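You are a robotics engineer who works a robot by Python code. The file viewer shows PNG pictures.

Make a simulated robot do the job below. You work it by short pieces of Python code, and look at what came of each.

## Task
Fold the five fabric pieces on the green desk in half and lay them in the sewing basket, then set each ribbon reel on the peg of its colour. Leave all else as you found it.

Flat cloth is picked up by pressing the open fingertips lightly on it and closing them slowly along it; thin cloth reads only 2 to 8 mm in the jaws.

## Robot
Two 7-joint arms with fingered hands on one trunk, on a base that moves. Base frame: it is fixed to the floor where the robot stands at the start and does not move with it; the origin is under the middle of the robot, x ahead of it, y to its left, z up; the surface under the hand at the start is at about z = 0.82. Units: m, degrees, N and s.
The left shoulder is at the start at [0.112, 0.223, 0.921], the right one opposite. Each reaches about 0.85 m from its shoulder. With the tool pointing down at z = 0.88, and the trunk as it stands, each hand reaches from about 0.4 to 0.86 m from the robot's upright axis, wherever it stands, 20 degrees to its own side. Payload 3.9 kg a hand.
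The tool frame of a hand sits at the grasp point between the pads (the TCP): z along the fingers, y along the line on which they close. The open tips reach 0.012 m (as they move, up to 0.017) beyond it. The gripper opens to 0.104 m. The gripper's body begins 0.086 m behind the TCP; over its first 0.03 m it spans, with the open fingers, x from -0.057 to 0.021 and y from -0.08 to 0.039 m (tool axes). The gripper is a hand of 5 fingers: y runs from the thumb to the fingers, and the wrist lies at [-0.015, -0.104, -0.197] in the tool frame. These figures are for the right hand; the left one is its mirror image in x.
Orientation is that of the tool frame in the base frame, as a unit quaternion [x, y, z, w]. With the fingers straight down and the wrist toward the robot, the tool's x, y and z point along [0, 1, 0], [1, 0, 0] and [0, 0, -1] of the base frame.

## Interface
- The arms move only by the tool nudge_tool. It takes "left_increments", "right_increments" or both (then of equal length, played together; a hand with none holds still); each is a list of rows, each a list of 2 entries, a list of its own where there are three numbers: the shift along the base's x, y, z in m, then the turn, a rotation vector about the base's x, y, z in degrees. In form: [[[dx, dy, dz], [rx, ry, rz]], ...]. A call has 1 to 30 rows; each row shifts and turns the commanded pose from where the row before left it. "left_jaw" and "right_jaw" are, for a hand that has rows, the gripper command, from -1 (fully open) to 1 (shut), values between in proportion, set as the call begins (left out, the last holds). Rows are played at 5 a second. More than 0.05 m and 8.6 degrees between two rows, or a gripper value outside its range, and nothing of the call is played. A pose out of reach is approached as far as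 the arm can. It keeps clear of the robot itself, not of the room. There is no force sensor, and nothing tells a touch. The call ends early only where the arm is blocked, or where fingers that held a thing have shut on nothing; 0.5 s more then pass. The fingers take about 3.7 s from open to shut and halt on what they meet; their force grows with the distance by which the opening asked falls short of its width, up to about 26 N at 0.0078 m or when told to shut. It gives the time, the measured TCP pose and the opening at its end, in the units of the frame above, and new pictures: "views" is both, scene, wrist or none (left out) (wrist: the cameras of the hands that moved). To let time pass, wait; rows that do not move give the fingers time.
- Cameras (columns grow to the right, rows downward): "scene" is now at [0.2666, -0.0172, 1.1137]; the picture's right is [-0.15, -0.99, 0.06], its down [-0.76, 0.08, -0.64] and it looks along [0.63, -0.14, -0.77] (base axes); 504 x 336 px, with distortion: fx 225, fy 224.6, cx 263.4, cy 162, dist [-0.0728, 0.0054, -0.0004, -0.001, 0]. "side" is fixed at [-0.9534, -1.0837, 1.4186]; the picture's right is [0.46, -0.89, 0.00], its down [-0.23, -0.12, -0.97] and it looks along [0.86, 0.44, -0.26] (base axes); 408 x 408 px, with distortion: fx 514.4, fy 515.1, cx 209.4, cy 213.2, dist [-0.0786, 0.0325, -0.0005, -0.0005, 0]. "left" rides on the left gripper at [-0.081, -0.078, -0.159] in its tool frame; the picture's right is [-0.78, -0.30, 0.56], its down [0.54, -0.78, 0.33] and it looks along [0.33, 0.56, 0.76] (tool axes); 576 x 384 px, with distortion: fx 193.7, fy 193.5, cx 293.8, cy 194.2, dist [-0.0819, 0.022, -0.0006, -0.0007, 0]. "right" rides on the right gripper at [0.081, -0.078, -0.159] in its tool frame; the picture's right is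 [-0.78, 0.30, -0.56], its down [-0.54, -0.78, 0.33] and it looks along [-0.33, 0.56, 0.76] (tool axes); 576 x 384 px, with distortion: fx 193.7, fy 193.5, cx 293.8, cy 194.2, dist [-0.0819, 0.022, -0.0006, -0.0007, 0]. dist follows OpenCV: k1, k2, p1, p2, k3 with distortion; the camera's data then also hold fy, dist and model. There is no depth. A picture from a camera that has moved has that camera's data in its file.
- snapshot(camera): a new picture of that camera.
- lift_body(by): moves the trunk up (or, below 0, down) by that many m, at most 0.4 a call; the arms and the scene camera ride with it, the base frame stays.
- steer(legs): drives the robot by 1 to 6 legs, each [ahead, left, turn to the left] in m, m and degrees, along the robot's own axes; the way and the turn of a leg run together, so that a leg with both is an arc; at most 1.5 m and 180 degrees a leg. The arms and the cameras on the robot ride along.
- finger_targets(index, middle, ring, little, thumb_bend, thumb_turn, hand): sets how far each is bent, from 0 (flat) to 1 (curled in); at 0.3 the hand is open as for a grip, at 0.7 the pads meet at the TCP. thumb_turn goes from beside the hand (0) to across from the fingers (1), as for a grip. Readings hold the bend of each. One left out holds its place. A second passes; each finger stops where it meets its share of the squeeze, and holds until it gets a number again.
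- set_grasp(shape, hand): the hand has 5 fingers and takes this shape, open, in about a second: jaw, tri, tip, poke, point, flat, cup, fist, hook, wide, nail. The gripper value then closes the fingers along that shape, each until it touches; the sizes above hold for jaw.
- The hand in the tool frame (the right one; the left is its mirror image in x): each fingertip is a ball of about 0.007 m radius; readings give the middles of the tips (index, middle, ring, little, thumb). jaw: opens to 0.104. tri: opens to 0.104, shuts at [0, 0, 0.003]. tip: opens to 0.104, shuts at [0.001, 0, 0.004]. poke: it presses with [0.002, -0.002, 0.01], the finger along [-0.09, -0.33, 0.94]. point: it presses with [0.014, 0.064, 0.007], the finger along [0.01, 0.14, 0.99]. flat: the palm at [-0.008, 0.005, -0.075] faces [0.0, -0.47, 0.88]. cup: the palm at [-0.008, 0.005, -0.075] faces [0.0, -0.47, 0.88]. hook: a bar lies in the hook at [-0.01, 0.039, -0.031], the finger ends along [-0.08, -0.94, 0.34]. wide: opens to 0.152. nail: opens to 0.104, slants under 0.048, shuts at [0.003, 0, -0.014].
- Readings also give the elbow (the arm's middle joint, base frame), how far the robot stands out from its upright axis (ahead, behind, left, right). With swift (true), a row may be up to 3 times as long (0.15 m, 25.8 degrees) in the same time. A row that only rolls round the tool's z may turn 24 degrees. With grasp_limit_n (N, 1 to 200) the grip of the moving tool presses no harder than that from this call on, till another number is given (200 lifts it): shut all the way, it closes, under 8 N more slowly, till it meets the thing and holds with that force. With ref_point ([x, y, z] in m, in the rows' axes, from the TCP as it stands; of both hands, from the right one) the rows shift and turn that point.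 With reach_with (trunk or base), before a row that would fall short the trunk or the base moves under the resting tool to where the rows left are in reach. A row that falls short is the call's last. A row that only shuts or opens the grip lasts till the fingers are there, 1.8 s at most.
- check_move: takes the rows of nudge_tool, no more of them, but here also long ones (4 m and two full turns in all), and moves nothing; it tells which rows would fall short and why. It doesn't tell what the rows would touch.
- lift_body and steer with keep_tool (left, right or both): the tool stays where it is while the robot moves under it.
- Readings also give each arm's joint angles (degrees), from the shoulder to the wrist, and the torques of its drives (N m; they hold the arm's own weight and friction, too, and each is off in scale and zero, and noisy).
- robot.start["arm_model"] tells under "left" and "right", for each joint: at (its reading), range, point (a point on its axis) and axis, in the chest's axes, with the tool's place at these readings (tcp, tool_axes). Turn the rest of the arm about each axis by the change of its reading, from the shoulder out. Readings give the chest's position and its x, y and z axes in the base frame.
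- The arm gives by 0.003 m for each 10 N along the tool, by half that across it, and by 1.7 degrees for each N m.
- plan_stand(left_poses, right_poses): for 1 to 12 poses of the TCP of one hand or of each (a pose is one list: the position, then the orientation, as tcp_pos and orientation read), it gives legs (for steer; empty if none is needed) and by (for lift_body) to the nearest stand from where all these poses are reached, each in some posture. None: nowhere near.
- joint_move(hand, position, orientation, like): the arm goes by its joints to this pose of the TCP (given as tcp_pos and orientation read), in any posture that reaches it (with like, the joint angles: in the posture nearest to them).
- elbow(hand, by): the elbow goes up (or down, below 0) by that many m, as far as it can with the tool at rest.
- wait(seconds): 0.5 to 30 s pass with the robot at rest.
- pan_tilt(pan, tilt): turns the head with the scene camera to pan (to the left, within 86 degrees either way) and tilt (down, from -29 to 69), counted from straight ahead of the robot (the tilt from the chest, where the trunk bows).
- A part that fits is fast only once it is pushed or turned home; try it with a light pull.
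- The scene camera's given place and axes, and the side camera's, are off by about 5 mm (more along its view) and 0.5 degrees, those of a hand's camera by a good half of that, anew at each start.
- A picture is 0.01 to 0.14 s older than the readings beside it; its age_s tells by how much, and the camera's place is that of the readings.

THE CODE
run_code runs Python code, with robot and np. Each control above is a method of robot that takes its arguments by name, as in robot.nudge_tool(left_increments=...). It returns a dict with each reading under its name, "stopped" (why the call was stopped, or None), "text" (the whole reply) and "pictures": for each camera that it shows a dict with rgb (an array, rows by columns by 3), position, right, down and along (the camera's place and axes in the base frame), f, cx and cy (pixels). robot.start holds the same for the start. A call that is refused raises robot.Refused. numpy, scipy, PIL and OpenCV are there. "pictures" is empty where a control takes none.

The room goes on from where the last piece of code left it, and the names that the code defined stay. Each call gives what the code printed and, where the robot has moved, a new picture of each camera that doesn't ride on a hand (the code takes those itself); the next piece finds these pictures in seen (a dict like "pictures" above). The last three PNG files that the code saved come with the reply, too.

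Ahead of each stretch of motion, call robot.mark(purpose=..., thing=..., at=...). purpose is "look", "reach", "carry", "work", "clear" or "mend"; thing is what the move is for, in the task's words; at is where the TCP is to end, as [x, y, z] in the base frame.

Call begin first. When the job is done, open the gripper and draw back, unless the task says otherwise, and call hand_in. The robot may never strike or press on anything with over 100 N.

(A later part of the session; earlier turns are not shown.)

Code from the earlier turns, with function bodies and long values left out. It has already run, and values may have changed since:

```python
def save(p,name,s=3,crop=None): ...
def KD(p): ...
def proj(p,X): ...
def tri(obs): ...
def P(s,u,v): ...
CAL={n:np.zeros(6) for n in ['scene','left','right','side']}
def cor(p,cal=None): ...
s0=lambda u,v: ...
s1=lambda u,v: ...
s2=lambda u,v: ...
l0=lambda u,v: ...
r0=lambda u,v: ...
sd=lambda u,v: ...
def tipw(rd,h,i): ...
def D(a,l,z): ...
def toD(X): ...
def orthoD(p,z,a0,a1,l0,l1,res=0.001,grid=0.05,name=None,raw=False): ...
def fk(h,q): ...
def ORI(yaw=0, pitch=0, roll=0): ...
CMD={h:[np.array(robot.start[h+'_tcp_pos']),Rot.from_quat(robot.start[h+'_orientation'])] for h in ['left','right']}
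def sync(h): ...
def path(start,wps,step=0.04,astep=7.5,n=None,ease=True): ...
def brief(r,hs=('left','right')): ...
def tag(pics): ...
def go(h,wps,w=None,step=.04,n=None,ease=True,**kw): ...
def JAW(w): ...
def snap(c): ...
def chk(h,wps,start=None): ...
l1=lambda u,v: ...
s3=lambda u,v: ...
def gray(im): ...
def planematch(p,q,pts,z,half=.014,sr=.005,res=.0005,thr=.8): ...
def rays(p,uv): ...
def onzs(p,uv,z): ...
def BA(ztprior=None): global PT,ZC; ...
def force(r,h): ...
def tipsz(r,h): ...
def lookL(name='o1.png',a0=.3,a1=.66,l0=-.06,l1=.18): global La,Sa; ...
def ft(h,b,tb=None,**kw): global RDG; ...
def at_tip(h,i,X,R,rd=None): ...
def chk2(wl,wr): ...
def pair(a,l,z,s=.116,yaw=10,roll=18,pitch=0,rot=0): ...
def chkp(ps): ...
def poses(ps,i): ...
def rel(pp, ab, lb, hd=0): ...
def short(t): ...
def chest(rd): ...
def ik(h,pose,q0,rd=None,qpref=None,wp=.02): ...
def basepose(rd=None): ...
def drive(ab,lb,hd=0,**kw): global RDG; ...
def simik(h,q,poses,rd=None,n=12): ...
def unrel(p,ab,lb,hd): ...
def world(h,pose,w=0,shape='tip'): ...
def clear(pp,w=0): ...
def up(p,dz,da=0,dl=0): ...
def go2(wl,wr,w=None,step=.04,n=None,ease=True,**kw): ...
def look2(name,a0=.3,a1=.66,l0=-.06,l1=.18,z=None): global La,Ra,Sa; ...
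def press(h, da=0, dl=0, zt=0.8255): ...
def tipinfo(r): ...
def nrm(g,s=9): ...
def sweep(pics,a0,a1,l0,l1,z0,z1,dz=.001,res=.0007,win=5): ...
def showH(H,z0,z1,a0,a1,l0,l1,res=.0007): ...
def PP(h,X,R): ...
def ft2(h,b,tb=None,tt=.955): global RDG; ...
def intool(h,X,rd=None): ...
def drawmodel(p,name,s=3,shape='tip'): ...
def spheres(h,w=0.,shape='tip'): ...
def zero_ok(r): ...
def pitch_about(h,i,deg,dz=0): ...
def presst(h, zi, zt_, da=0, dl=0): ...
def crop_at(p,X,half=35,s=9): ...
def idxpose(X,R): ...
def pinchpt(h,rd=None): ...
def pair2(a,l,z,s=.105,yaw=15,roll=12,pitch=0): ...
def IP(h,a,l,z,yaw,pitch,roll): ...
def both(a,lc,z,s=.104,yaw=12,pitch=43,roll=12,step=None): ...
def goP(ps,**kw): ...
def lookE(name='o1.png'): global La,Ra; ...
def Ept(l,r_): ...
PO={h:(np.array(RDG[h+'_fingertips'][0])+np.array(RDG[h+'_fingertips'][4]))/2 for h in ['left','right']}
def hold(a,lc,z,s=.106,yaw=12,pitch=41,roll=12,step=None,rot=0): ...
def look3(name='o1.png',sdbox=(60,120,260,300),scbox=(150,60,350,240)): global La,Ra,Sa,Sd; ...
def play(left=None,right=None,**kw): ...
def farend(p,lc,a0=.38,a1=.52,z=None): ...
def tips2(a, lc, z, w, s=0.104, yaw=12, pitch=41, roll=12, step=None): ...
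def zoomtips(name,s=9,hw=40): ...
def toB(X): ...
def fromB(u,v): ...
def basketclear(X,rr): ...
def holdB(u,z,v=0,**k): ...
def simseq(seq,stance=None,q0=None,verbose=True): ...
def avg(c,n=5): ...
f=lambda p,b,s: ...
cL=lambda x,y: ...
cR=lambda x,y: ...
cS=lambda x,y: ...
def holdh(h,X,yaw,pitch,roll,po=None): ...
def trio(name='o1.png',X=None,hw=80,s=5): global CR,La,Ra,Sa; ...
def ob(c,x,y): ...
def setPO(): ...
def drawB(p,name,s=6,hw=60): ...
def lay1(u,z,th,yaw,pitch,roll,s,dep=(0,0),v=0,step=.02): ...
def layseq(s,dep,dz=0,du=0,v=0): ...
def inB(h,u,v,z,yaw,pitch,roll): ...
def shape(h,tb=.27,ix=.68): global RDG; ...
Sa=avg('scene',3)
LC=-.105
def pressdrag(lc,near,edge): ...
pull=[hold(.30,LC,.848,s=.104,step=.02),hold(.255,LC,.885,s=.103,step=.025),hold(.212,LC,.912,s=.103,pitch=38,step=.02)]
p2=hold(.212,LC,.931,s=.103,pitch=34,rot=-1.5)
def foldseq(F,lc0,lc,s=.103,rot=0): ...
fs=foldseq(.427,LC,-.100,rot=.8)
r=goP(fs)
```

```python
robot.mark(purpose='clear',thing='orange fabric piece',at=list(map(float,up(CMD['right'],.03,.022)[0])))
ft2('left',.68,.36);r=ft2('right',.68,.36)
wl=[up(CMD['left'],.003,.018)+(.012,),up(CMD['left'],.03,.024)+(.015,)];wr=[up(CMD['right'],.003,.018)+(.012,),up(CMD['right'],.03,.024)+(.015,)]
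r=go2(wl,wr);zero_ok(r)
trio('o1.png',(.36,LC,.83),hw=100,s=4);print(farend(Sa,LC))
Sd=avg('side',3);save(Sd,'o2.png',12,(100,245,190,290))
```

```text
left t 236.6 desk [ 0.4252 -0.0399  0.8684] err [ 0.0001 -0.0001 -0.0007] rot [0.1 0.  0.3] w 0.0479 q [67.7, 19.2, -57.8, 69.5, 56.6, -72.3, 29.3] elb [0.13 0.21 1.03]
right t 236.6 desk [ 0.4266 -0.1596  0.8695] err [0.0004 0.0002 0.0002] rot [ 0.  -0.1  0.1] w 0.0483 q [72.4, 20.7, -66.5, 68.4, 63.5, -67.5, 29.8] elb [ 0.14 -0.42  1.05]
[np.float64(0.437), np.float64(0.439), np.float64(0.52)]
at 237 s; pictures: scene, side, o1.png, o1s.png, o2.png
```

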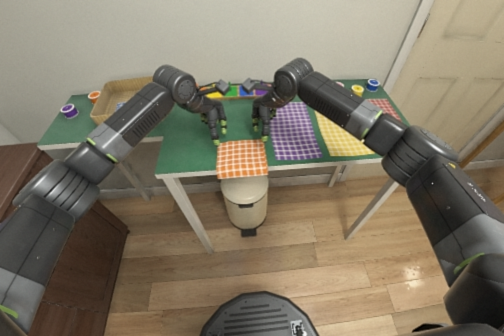

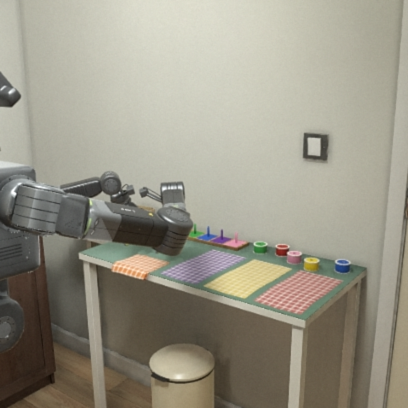

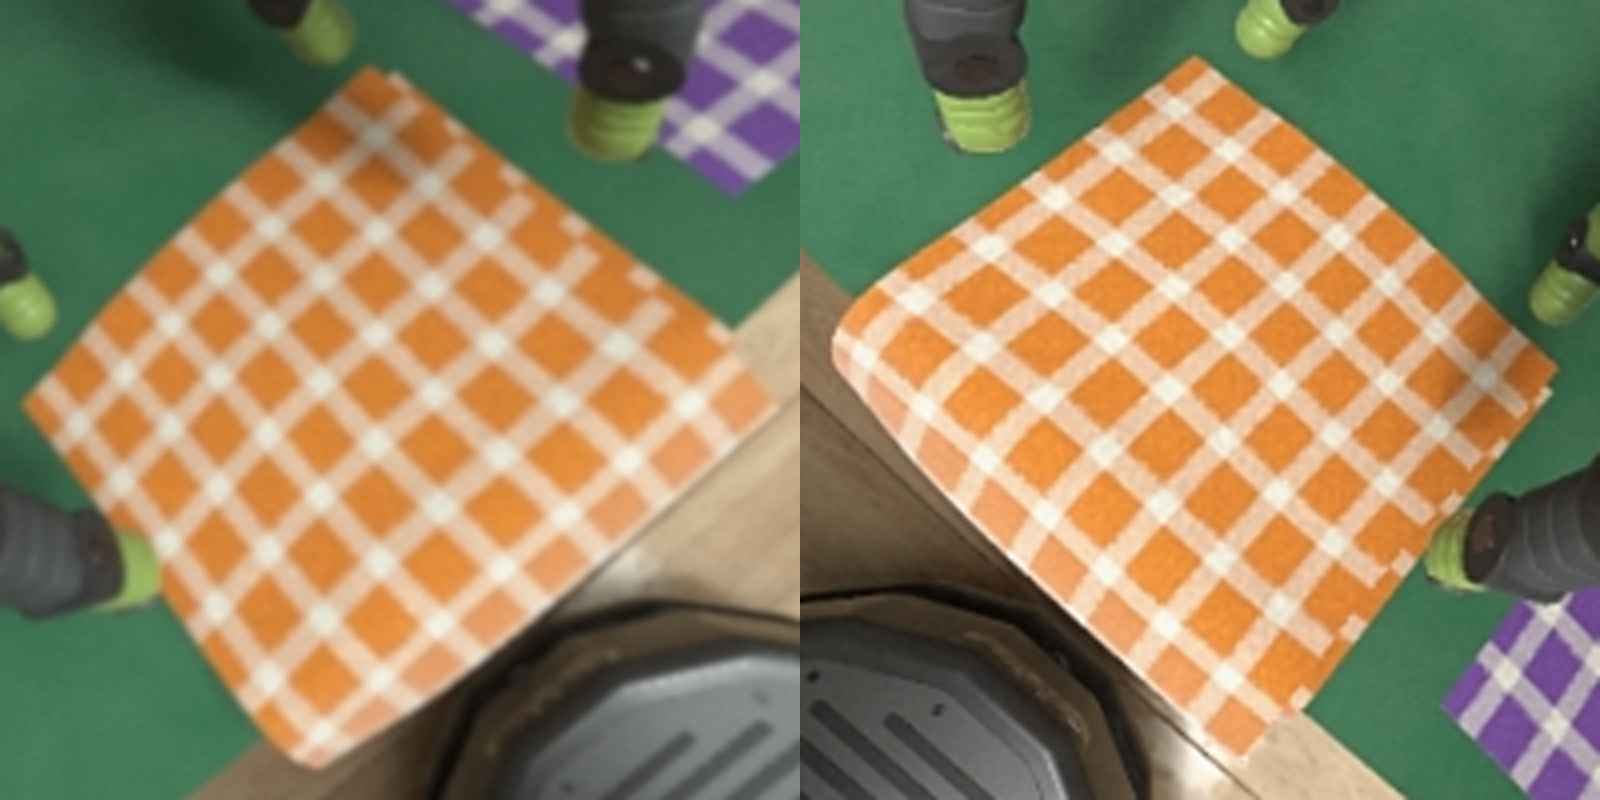

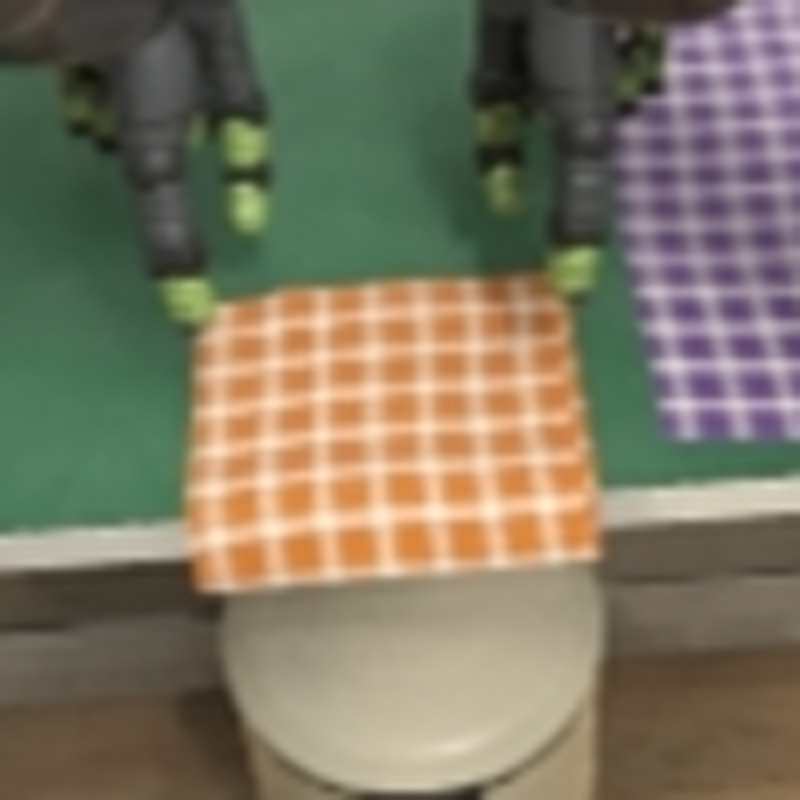

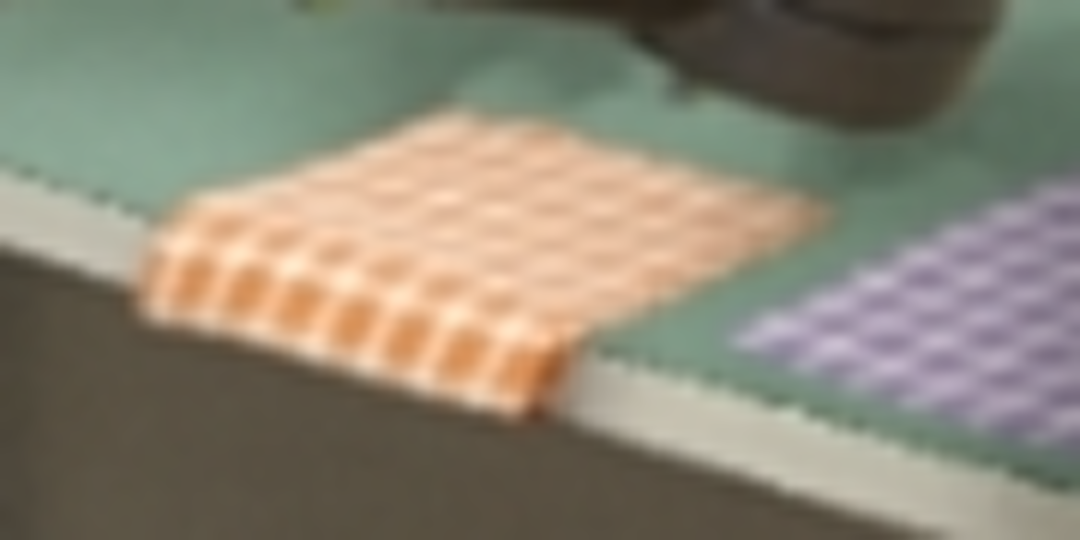

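```python
sd=lambda x,y:(cor(Sd) if 'side' in CAL else Sd,100+(x+.5)/12-.5,245+(y+.5)/12-.5)
for nm,o in [('crL',[ob('left',315,768),ob('scene',200,592),ob('right',835,360)]),('crR',[ob('left',775,410),ob('right',1245,760),ob('scene',603,555)]),('crLs',[ob('scene',200,592),sd(148,320)]),('crRs',[ob('scene',603,555),sd(520,418)]),
 ('s1',[ob('left',500,567),ob('right',1048,510)]),('s1L',[ob('left',375,678),ob('right',925,410)]),('s1R',[ob('left',690,400),ob('right',1228,678)]),('s2',[ob('left',440,508),ob('right',1105,450)]),('s3',[ob('left',380,452),ob('right',1165,388)]),
 ('endL',[ob('left',23,402),ob('right',1198,55)]),('endR',[ob('left',372,66),ob('right',1558,370)])]:
    X,res=tri(o);X=toD(X);print(nm,X.round(4),res)
```

```text
crL [ 0.3037 -0.0249  0.7992] [0.0008, 0.0008, 0.0007]
crR [ 0.3016 -0.1749  0.8067] [0.0019, 0.0018, 0.0004]
crLs [ 0.3084 -0.025   0.7932] [0.0007, 0.0007]
crRs [ 0.3015 -0.1744  0.8053] [0.0013, 0.0013]
s1 [ 0.3165 -0.0955  0.817 ] [0.0005, 0.0005]
s1L [ 0.3124 -0.053   0.8072] [0.0002, 0.0002]
s1R [ 0.3162 -0.1577  0.8169] [0.0, 0.0]
s2 [ 0.3352 -0.0946  0.8185] [0.0005, 0.0005]
s3 [ 0.3548 -0.0934  0.8178] [0.0012, 0.0012]
endL [ 0.4279 -0.0252  0.8165] [0.0006, 0.0006]
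endR [ 0.434  -0.1726  0.816 ] [0.0004, 0.0004]
at 237 s; pictures: none, as the robot has not moved
```

```python
LC=-.100
def creaseseq(lc,edge,pitch=52,s=.10):
    return [both(.385,lc,.882,s=s,pitch=16,yaw=14),both(edge-.003,lc,.858,s=s,pitch=pitch-6),both(edge+.001,lc,.836,s=s,pitch=pitch,step=.015),both(edge+.001,lc,.8258,s=s,pitch=pitch,step=.008)]
cs=creaseseq(LC,.321);simseq(cs)
robot.mark(purpose='reach',thing='folded orange fabric piece',at=list(map(float,cs[-1][1][0])))
r=goP(cs);zero_ok(r);tipinfo(r)
trio('o1.png',(.31,LC,.81),hw=100,s=4)
Sd=avg('side',3);save(Sd,'o2.png',12,(90,245,180,290))
```

```text
l q[52, 33, -56, 103, 29, -58, 50] e0.000 el[0.06, 0.29, 0.97] lamp0.51 r q[58, 36, -65, 103, 30, -55, 57] e0.000 el[0.08, -0.5, 1.0] | hands 0.053 (23, 23) basket L 0.220(13) R 0.355(7) low 0.881 wall 0.351
 l q[16, 32, -45, 115, -31, -33, 70] e0.000 el[-0.08, 0.28, 0.88] lamp0.59 r q[23, 37, -55, 115, -36, -38, 82] e0.000 el[-0.05, -0.51, 0.9] | hands 0.066 (23, 23) basket L 0.278(13) R 0.399(5) low 0.841 wall 0.436
 l q[8, 25, -36, 108, -49, -20, 77] e0.000 el[-0.12, 0.25, 0.85] lamp0.65 r q[15, 32, -49, 108, -57, -29, 94] e0.000 el[-0.08, -0.48, 0.87] | hands 0.068 (23, 23) basket L 0.277(13) R 0.397(5) low 0.810 wall 0.435
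 l q[6, 23, -35, 106, -51, -17, 79] e0.000 el[-0.12, 0.24, 0.85] lamp0.66 r q[14, 31, -48, 106, -60, -28, 96] e0.000 el[-0.09, -0.48, 0.87] | hands 0.068 (23, 23) basket L 0.277(13) R 0.397(5) low 0.800 wall 0.435
left t 240.2 desk [ 0.3161 -0.0419  0.8205] err [0.     0.     0.0003] rot [-0.2  0.1 -0.1] w 0.0486 q [7.4, 24.5, -36.6, 106.3, -53.5, -18.5, 82.7] elb [-0.12  0.25  0.85]
right t 240.2 desk [ 0.3161 -0.1581  0.821 ] err [ 0.0001 -0.      0.0008] rot [ 0.3 -0.   0.2] w 0.0486 q [17.1, 32.4, -51.6, 106.3, -60.5, -30.2, 99.3] elb [-0.08 -0.49  0.88]
left w 0.0486 [0.67, 1.0, 1.0, 1.0, 0.36, 0.95] idx [ 0.3225 -0.0499  0.8269] th [ 0.2831 -0.0424  0.7791] dz 0.0003
right w 0.0486 [0.67, 1.0, 1.0, 1.0, 0.37, 0.95] idx [ 0.3238 -0.1496  0.8281] th [ 0.2842 -0.157   0.7784] dz 0.0008
at 240 s; pictures: scene, side, o1.png, o1s.png, o2.png
```

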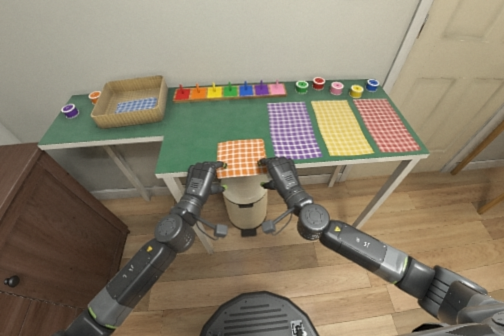

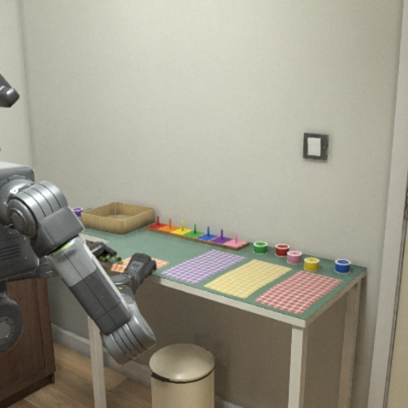

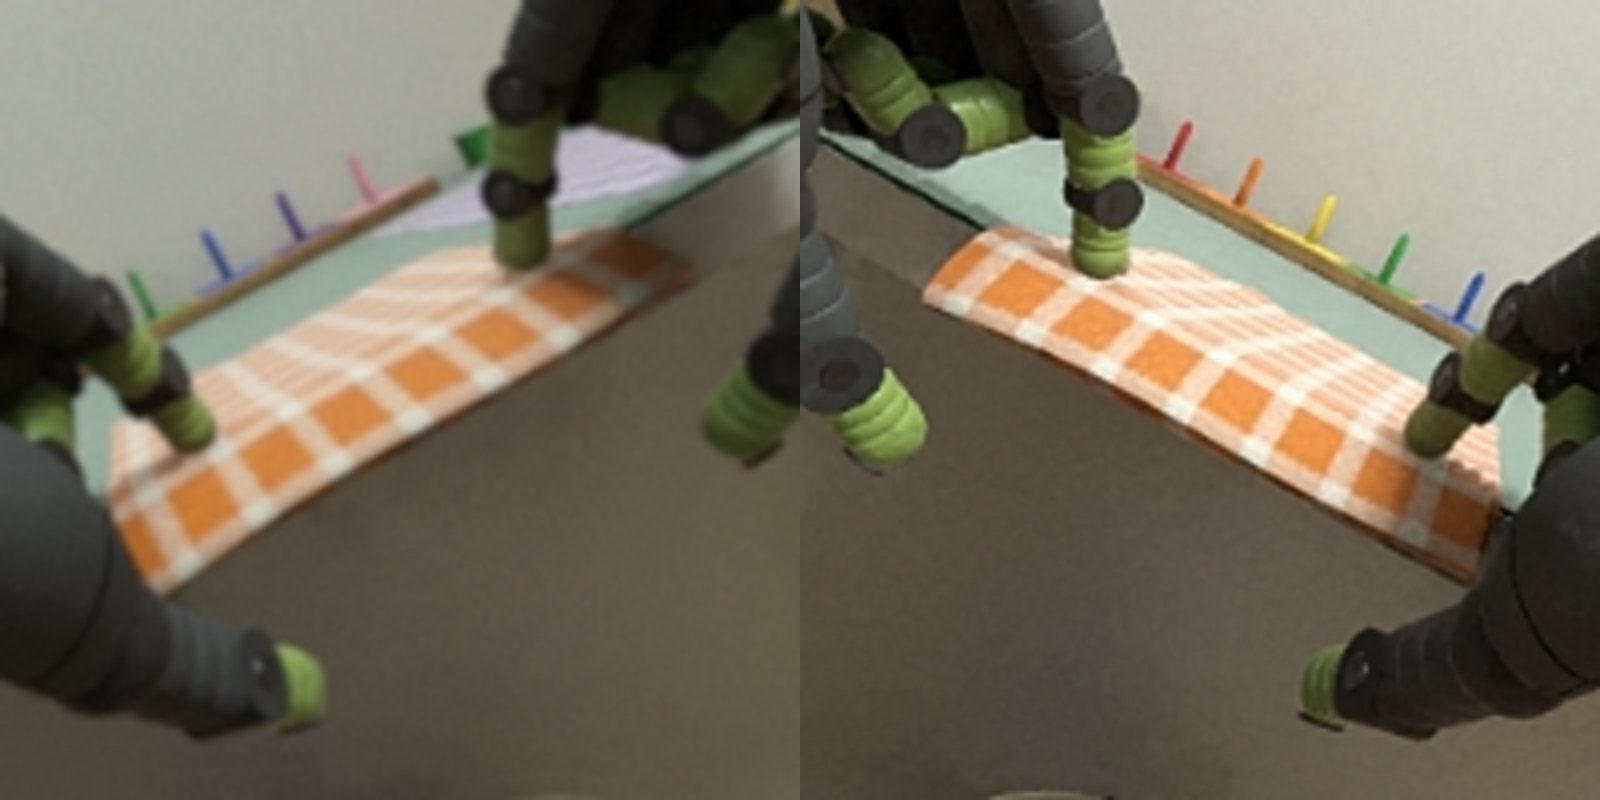

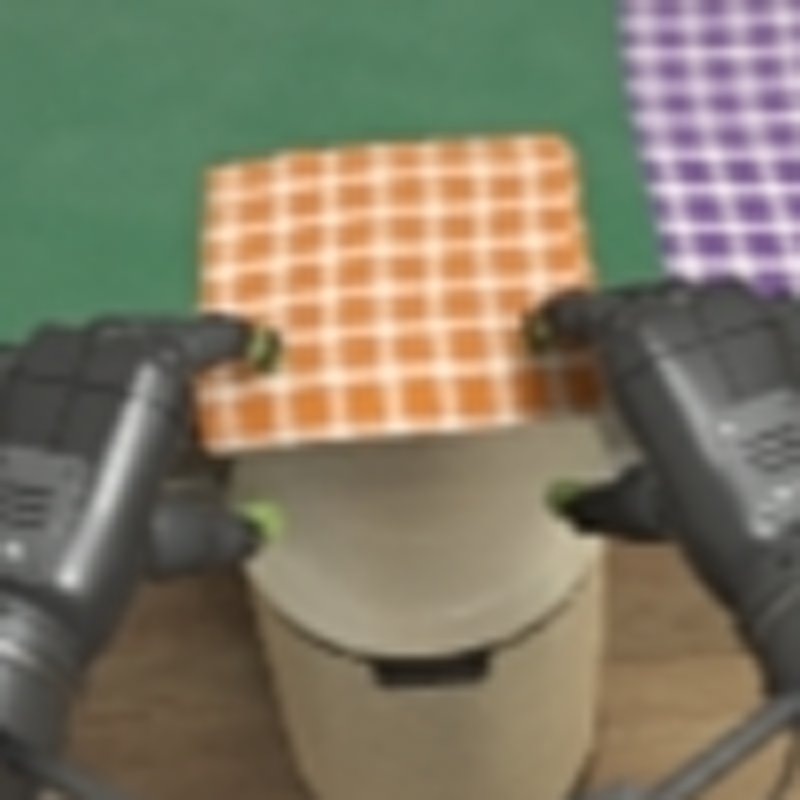

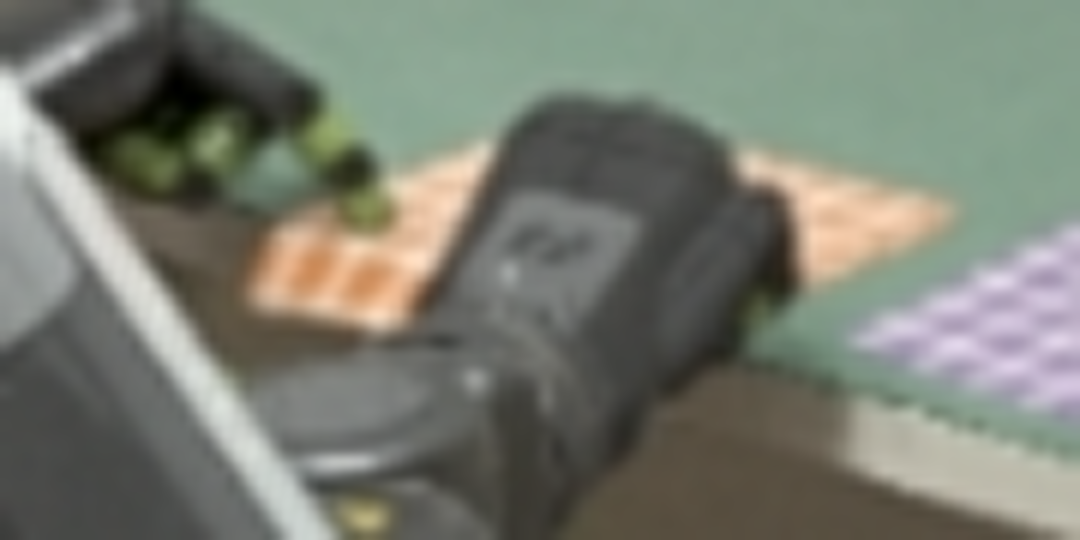

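```python
for nm,o in [('c1',[ob('left',165,578),ob('right',958,300)]),('c2',[ob('left',257,512),ob('right',1030,335)]),('c2low',[ob('left',262,533),ob('right',1026,350)]),('c6',[ob('left',563,332),ob('right',1335,492)]),('c6low',[ob('left',570,348),ob('right',1328,512)]),('c7',[ob('left',635,298),ob('right',1412,540)]),
  ('iL',[ob('left',192,428),ob('right',1100,252)]),('iR',[ob('left',523,243),ob('right',1432,432)])]:
    X,res=tri(o);X=toD(X);print(nm,X.round(4),res)
```

```text
c1 [ 0.3127 -0.0295  0.8008] [0.0013, 0.0013]
c2 [ 0.3041 -0.0562  0.8063] [0.0002, 0.0002]
c2low [ 0.3073 -0.055   0.8008] [0.0008, 0.0008]
c6 [ 0.3016 -0.139   0.8094] [0.0004, 0.0004]
c6low [ 0.3029 -0.1396  0.8043] [0.0, 0.0]
c7 [ 0.3028 -0.1597  0.8075] [0.0005, 0.0005]
iL [ 0.3256 -0.0522  0.8271] [0.001, 0.001]
iR [ 0.3261 -0.1522  0.8275] [0.0003, 0.0003]
at 240 s; pictures: none, as the robot has not moved
```

```python
TO={'left':np.array([-.0065,-.005,.0025]),'right':np.array([.0065,-.005,.0025])}
def th2(a,lc,z,s=.10,yaw=12,pitch=50,roll=12,step=None):
    t=() if step is None else (step,);o=[]
    for h,sg in [('left',1),('right',-1)]:
        R=ORI(-sg*yaw,pitch,-sg*roll);o.append((D(a,lc+sg*s/2,z)-R.apply(TO[h]),R)+t)
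    return tuple(o)
robot.mark(purpose='mend',thing='folded orange fabric piece',at=list(map(float,th2(.3105,LC,.819)[1][0])))
r=goP([th2(.309,LC,.824,step=.012),th2(.272,LC,.822,step=.02)],quiet=True)
ft2('left',.34,.72);r=ft2('right',.34,.72);tipinfo(r);print(r['left_fingertips'],r['right_fingertips'])
trio('o1.png',(.31,LC,.81),hw=100,s=4)
```

```text
left w 0.0442 [0.33, 1.0, 1.0, 1.0, 0.74, 0.99] idx [ 0.3106 -0.0577  0.8661] th [ 0.2725 -0.0491  0.8217] dz -0.0004
right w 0.0439 [0.33, 1.0, 1.0, 1.0, 0.73, 0.99] idx [ 0.3111 -0.142   0.8663] th [ 0.2723 -0.1509  0.822 ] dz 0.0001
[[-0.0064, 0.0541, 0.0037], [0.01, -0.0069, -0.0567], [0.025, -0.01, -0.0625], [0.0372, -0.0094, -0.0672], [-0.0063, -0.005, 0.0023]] [[0.006, 0.054, 0.0042], [-0.0101, -0.0065, -0.0571], [-0.0249, -0.0107, -0.0617], [-0.036, -0.0092, -0.0668], [0.0059, -0.0055, 0.0019]]
at 244 s; pictures: scene, side, o1.png, o1s.png
```

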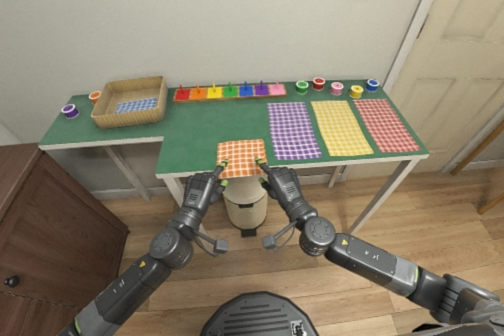

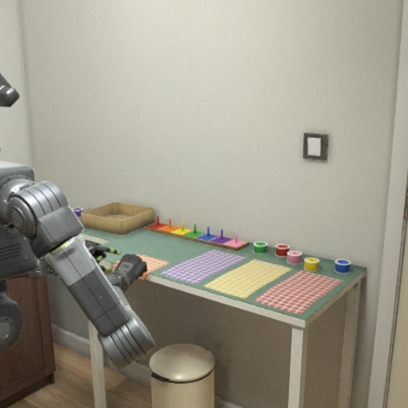

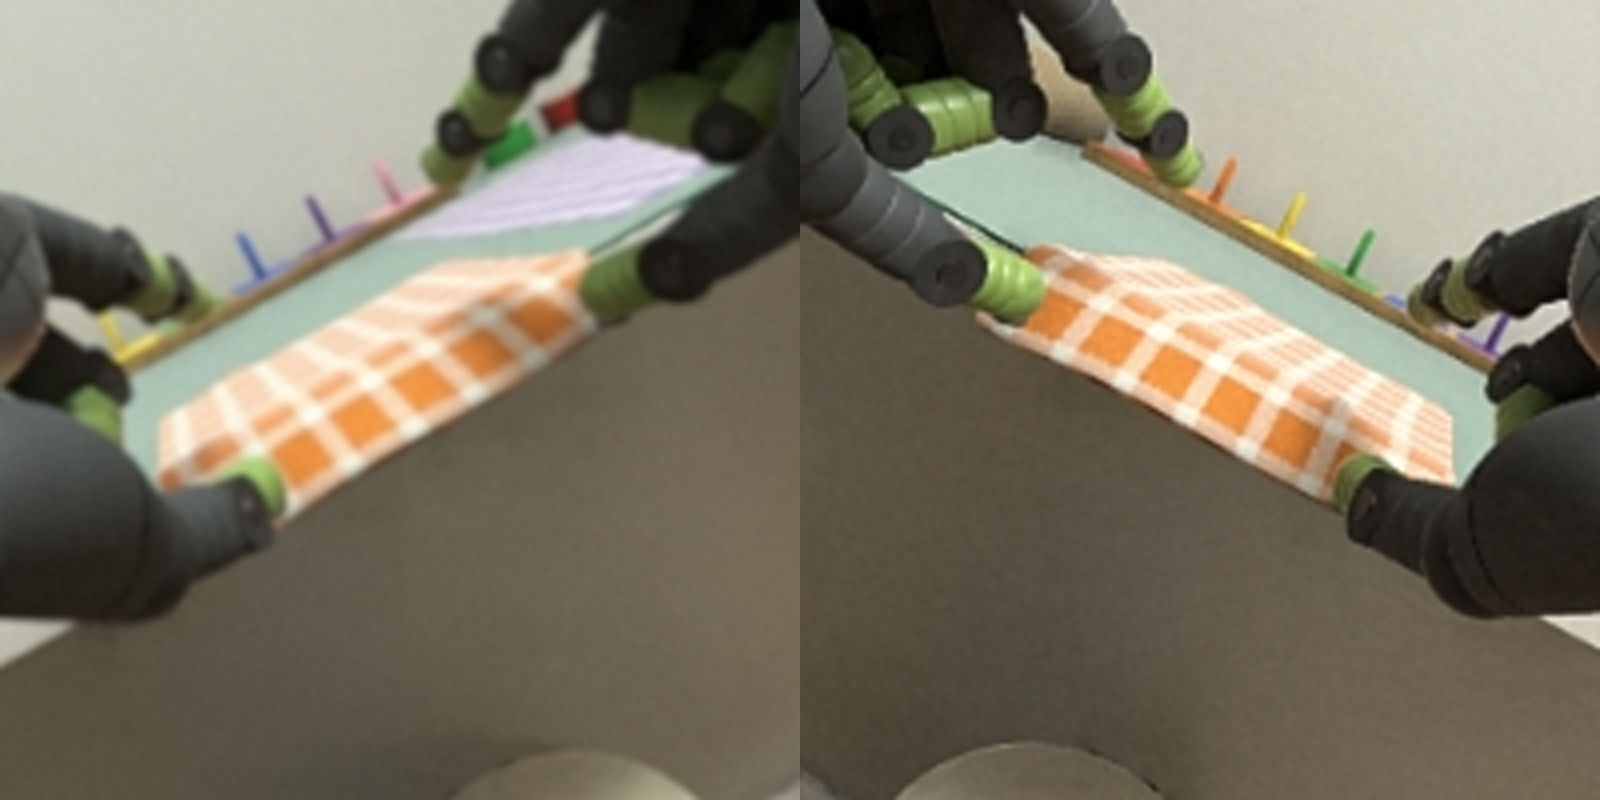

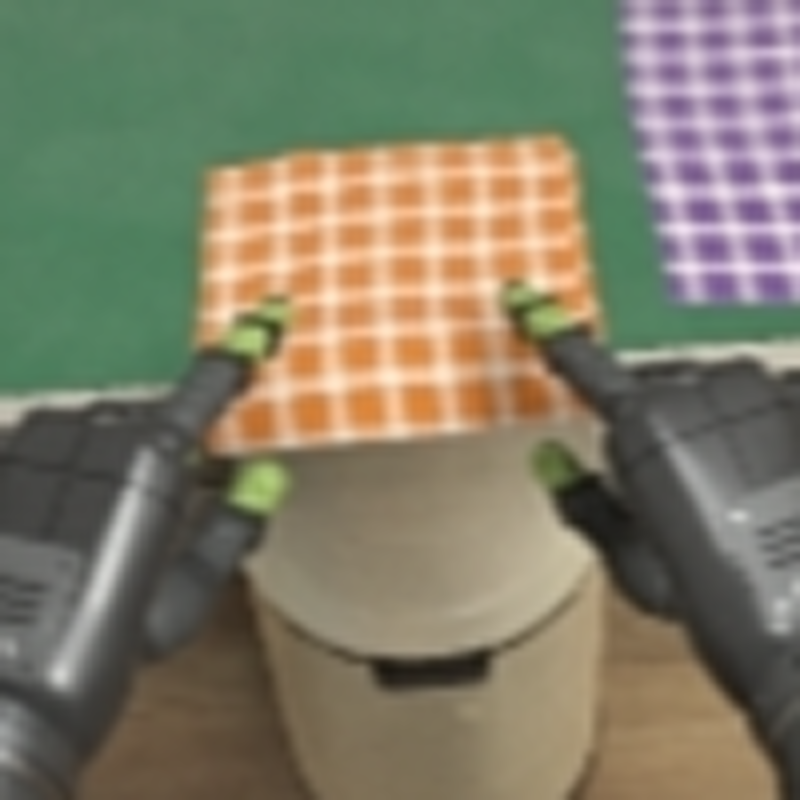

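```python
def scoop(lc,edge,s=.10):
    e=edge-.321
    return [th2(.282+e,lc,.798,s,pitch=53,step=.02),th2(.297+e,lc,.787,s,pitch=54,step=.012),th2(.309+e,lc,.791,s,pitch=54,step=.01),th2(.3105+e,lc,.805,s,pitch=52,step=.01),th2(.3105+e,lc,.8195,s,pitch=48,step=.01)]
sc=scoop(LC,.321);simseq(sc)
robot.mark(purpose='reach',thing='folded orange fabric piece',at=list(map(float,sc[-1][1][0])))
r=goP(sc);zero_ok(r);tipinfo(r)
trio('o1.png',(.31,LC,.82),hw=100,s=4)
```

```text
l q[-1, 20, -32, 107, -68, -13, 90] e0.000 el[-0.16, 0.22, 0.84] lamp0.70 r q[11, 32, -51, 107, -71, -30, 106] e0.000 el[-0.11, -0.49, 0.87] | hands 0.065 (23, 23) basket L 0.303(13) R 0.414(5) low 0.779 wall 0.466
 l q[-3, 12, -24, 102, -80, -4, 95] e0.000 el[-0.17, 0.18, 0.83] lamp0.73 r q[12, 30, -51, 102, -78, -29, 113] e0.000 el[-0.1, -0.48, 0.87] | hands 0.065 (23, 23) basket L 0.291(13) R 0.405(5) low 0.764 wall 0.452
 l q[1, 15, -27, 101, -76, -7, 94] e0.000 el[-0.15, 0.2, 0.83] lamp0.71 r q[14, 30, -50, 101, -76, -28, 112] e0.000 el[-0.09, -0.47, 0.87] | hands 0.065 (23, 23) basket L 0.282(13) R 0.398(5) low 0.768 wall 0.440
 l q[7, 24, -37, 104, -59, -18, 87] e0.000 el[-0.12, 0.24, 0.85] lamp0.66 r q[16, 31, -51, 104, -64, -29, 102] e0.000 el[-0.08, -0.48, 0.88] | hands 0.064 (23, 23) basket L 0.280(13) R 0.397(5) low 0.789 wall 0.437
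 l q[14, 30, -45, 109, -43, -27, 80] e0.000 el[-0.09, 0.27, 0.87] lamp0.61 r q[21, 34, -55, 109, -48, -34, 92] e0.000 el[-0.06, -0.5, 0.89] | hands 0.063 (23, 23) basket L 0.278(13) R 0.396(5) low 0.811 wall 0.434
left t 246.4 desk [ 0.3154 -0.0427  0.8229] err [ 0.0011  0.0009 -0.001 ] rot [ 0.  -0.1  0.2] w 0.0439 q [13.5, 30.1, -44.5, 109.0, -44.1, -27.3, 80.7] elb [-0.09  0.27  0.87]
right t 246.4 desk [ 0.3153 -0.1562  0.8243] err [ 0.0009 -0.0001  0.0004] rot [ 0.1 -0.3  0.1] w 0.0452 q [20.3, 34.1, -54.3, 109.0, -48.5, -33.7, 91.0] elb [-0.06 -0.5   0.89]
left w 0.0439 [0.33, 1.0, 1.0, 1.0, 0.74, 0.99] idx [ 0.351  -0.0574  0.8616] th [ 0.3114 -0.0487  0.8185] dz -0.001
right w 0.0452 [0.33, 1.0, 1.0, 1.0, 0.73, 0.99] idx [ 0.3508 -0.1411  0.8632] th [ 0.3109 -0.1508  0.8198] dz 0.0004
at 246 s; pictures: scene, side, o1.png, o1s.png
```

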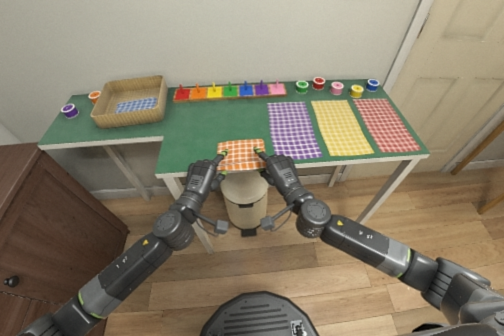

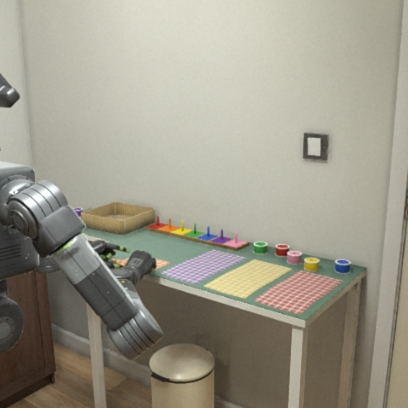

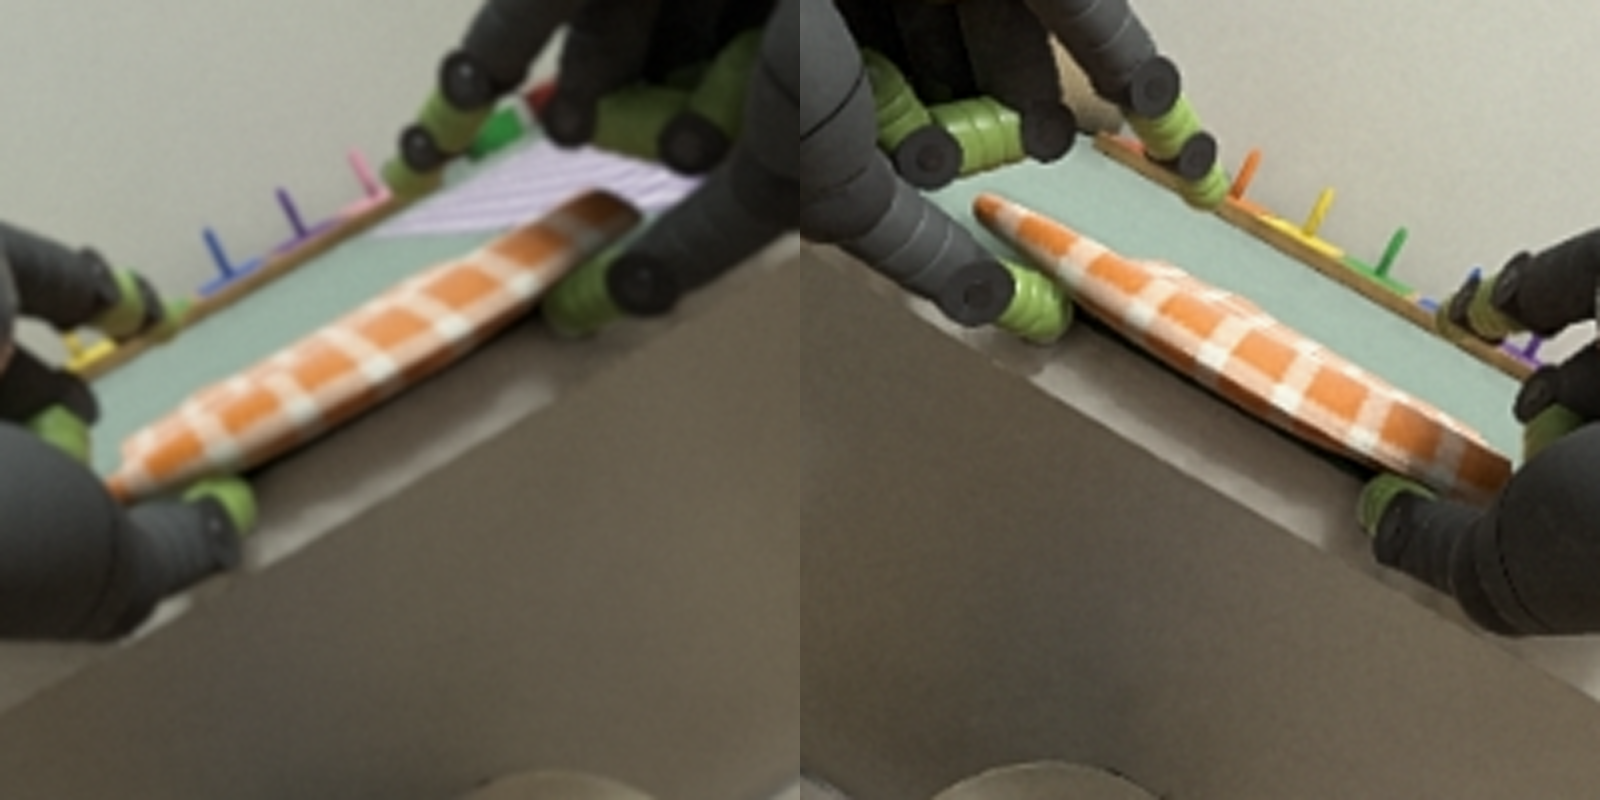

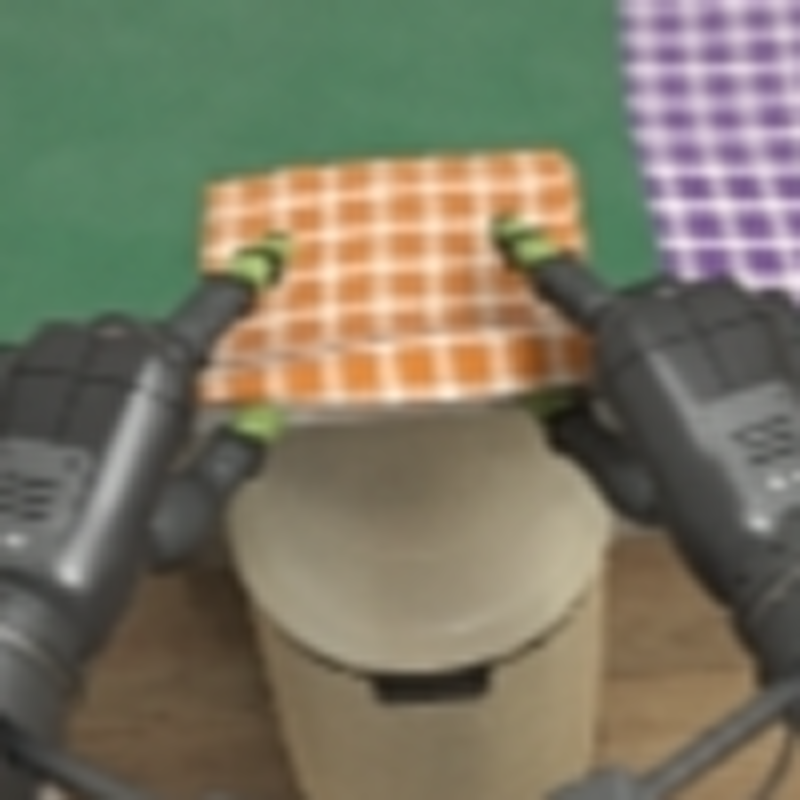

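```python
for nm,o in [('c2',[ob('left',222,445),ob('right',1068,272)]),('c3',[ob('left',303,412),ob('right',1135,305)]),('c4',[ob('left',378,368),ob('right',1210,352)]),('c6',[ob('left',512,277),ob('right',1362,438)]),('c7',[ob('left',578,228),ob('right',1440,470)]),('cornerL',[ob('left',108,488),ob('right',977,205)]),('cornerR',[ob('left',640,213),ob('right',1505,490)]),
  ('tL',[ob('left',225,507),ob('right',1040,310)]),('tR',[ob('left',575,305),ob('right',1390,505)])]:
    X,res=tri(o);X=toD(X);print(nm,X.round(4),res)
```

```text
c2 [ 0.3065 -0.0572  0.8332] [0.0003, 0.0003]
c3 [ 0.3035 -0.0768  0.8332] [0.0014, 0.0014]
c4 [ 0.3057 -0.0973  0.8323] [0.0008, 0.0008]
c6 [ 0.3102 -0.1381  0.8325] [0.0008, 0.0008]
c7 [ 0.3087 -0.1578  0.8353] [0.0008, 0.0008]
cornerL [ 0.3048 -0.0299  0.8374] [0.0008, 0.0008]
cornerR [ 0.3078 -0.1732  0.8349] [0.003, 0.003]
tL [ 0.3136 -0.0507  0.8181] [0.0004, 0.0004]
tR [ 0.3141 -0.1517  0.8185] [0.0007, 0.0007]
at 246 s; pictures: none, as the robot has not moved
```

```python
ft2('left',.75,.73);r=ft2('right',.75,.73);tipinfo(r);print(r['left_fingertips'],r['right_fingertips'])
trio('o1.png',(.31,LC,.82),hw=100,s=4)
```

```text
left w 0.0 [0.72, 1.0, 1.0, 1.0, 0.69, 0.99] idx [ 0.3173 -0.0496  0.827 ] th [ 0.3096 -0.0475  0.8156] dz -0.001
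right w 0.0 [0.71, 1.0, 1.0, 1.0, 0.72, 0.99] idx [ 0.3191 -0.1474  0.8298] th [ 0.3113 -0.1509  0.8195] dz 0.0004
[[-0.0061, 0.0052, 0.0009], [0.01, -0.0069, -0.0567], [0.025, -0.01, -0.0625], [0.0372, -0.0094, -0.0672], [-0.0053, -0.0086, 0.0025]] [[0.0075, 0.0078, 0.0021], [-0.0101, -0.0065, -0.0571], [-0.0249, -0.0107, -0.0617], [-0.036, -0.0092, -0.0668], [0.0057, -0.0055, 0.0023]]
at 250 s; pictures: scene, side, o1.png, o1s.png
```

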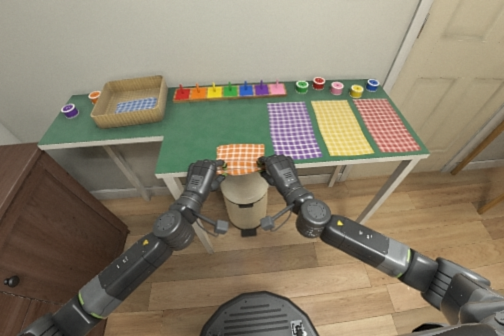

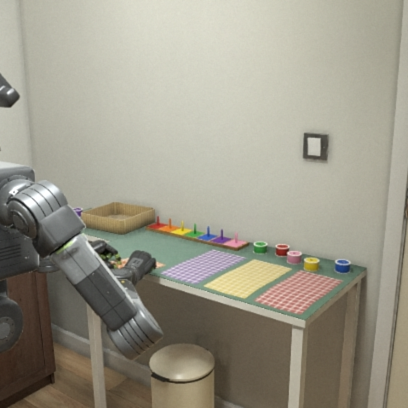

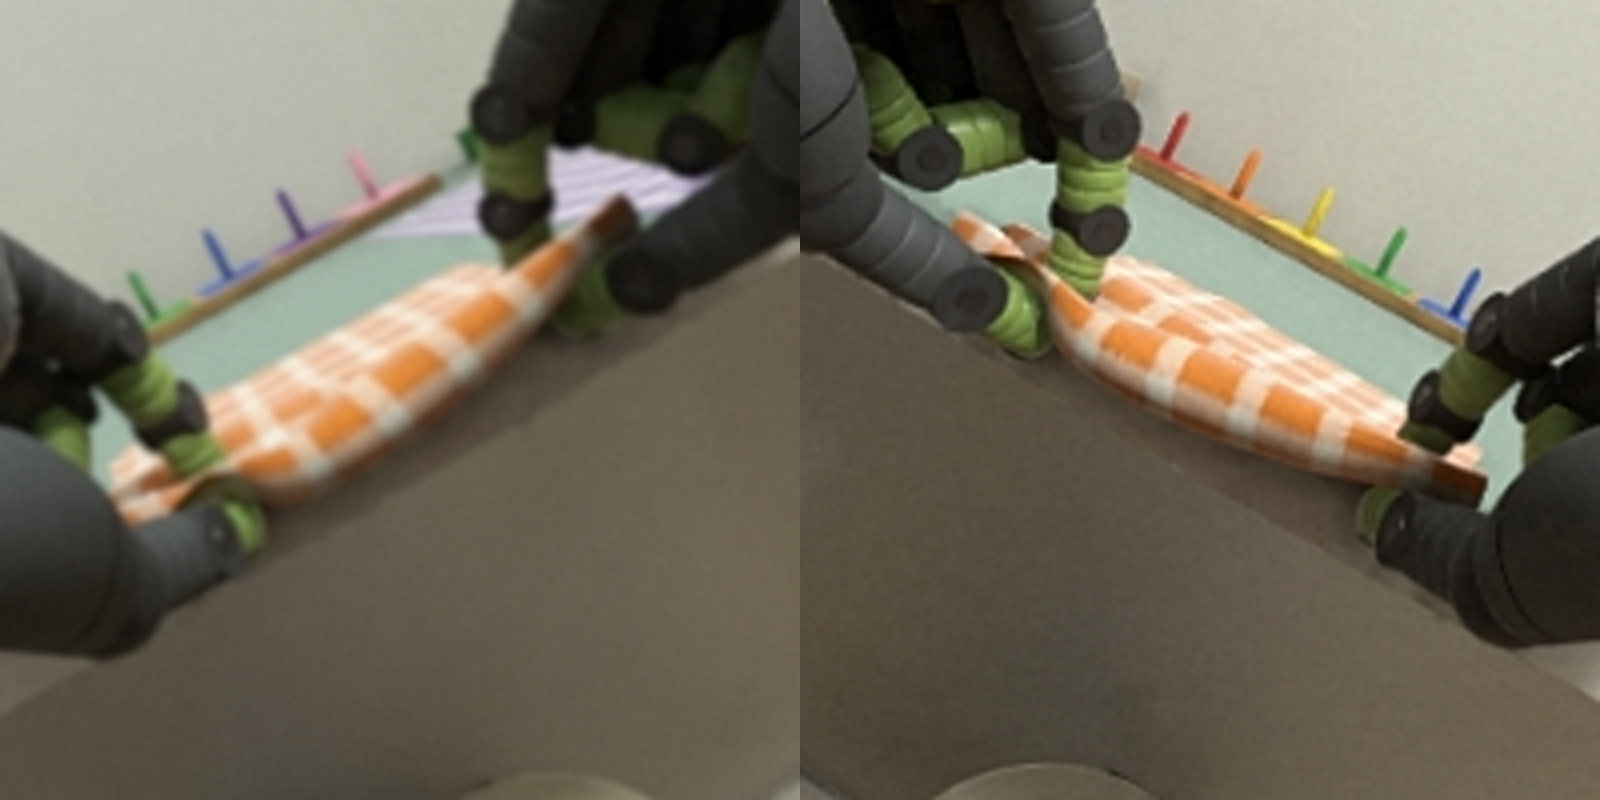

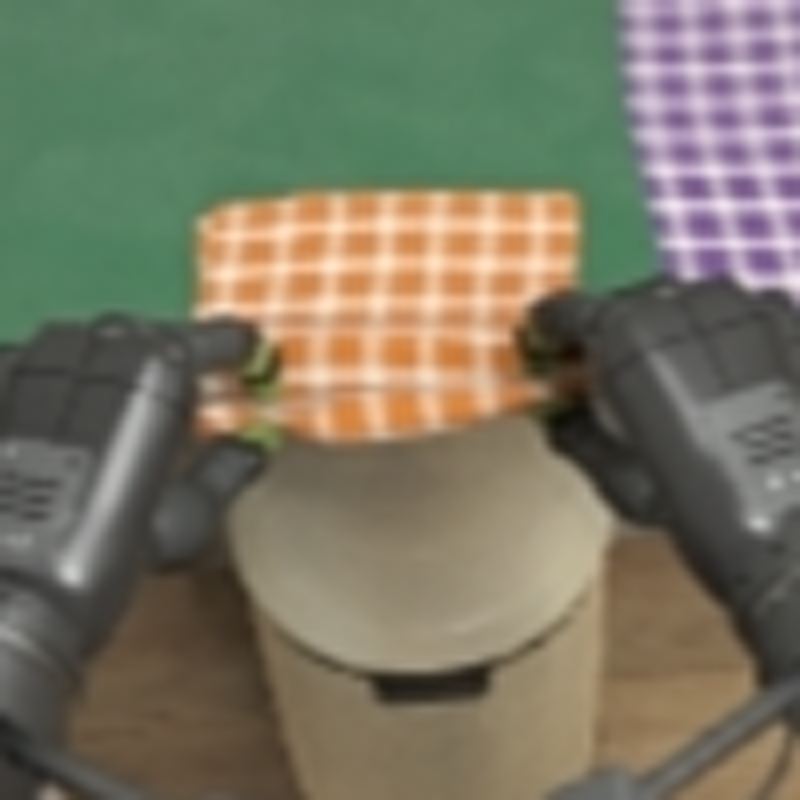

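```python
setPO();print(PO)
LC=-.099
lift=[hold(.322,LC,.86,s=.099,pitch=44,step=.015),hold(.365,LC,.925,s=.097,pitch=36,yaw=14,roll=11,step=.025),hold(.385,LC,1.035,s=.096,pitch=26,yaw=16,roll=10,step=.03)]
simseq(lift)
robot.mark(purpose='carry',thing='folded orange fabric piece',at=list(map(float,lift[-1][1][0])))
r=goP(lift);tipinfo(r)
trio('o1.png',(.39,LC,.97),hw=100,s=4)
```

```text
{'left': array([-0.0057, -0.0017,  0.0017]), 'right': array([0.0066, 0.0011, 0.0022])}
 l q[24, 35, -51, 114, -26, -38, 73] e0.000 el[-0.05, 0.29, 0.9] lamp0.57 r q[29, 37, -58, 114, -30, -41, 81] e0.000 el[-0.03, -0.51, 0.91] | hands 0.060 (23, 23) basket L 0.269(13) R 0.391(5) low 0.849 wall 0.422
 l q[45, 37, -56, 114, 4, -48, 62] e0.000 el[0.03, 0.3, 0.96] lamp0.51 r q[50, 39, -62, 114, 1, -49, 69] e0.000 el[0.04, -0.52, 0.98] | hands 0.059 (23, 23) basket L 0.247(13) R 0.369(5) low 0.917 wall 0.374
 l q[68, 35, -55, 110, 35, -64, 51] e0.000 el[0.1, 0.29, 1.04] lamp0.48 r q[72, 37, -62, 110, 36, -62, 56] e0.000 el[0.1, -0.51, 1.06] | hands 0.054 (23, 23) basket L 0.288(13) R 0.388(5) low 1.031 wall 0.346
left t 252.9 desk [ 0.3878 -0.0448  1.036 ] err [ 0.0002  0.0009 -0.0004] rot [-0.1 -0.1 -0.1] w 0.0 q [67.9, 35.5, -55.6, 110.7, 35.3, -63.9, 51.7] elb [0.1  0.3  1.04]
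right t 252.9 desk [ 0.3865 -0.1534  1.0355] err [0.0011 0.0005 0.0001] rot [ 0.3 -0.2  0. ] w 0.0 q [71.5, 36.5, -60.6, 110.9, 35.0, -62.6, 56.1] elb [ 0.1  -0.51  1.06]
left w 0.0 [0.72, 1.0, 1.0, 1.0, 0.69, 0.99] idx [ 0.3893 -0.0519  1.0394] th [ 0.3785 -0.0492  1.0301] dz -0.0004
right w 0.0 [0.72, 1.0, 1.0, 1.0, 0.69, 0.99] idx [ 0.3877 -0.1463  1.0384] th [ 0.3767 -0.1496  1.0294] dz 0.0001
at 253 s; pictures: scene, side, o1.png, o1s.png
```

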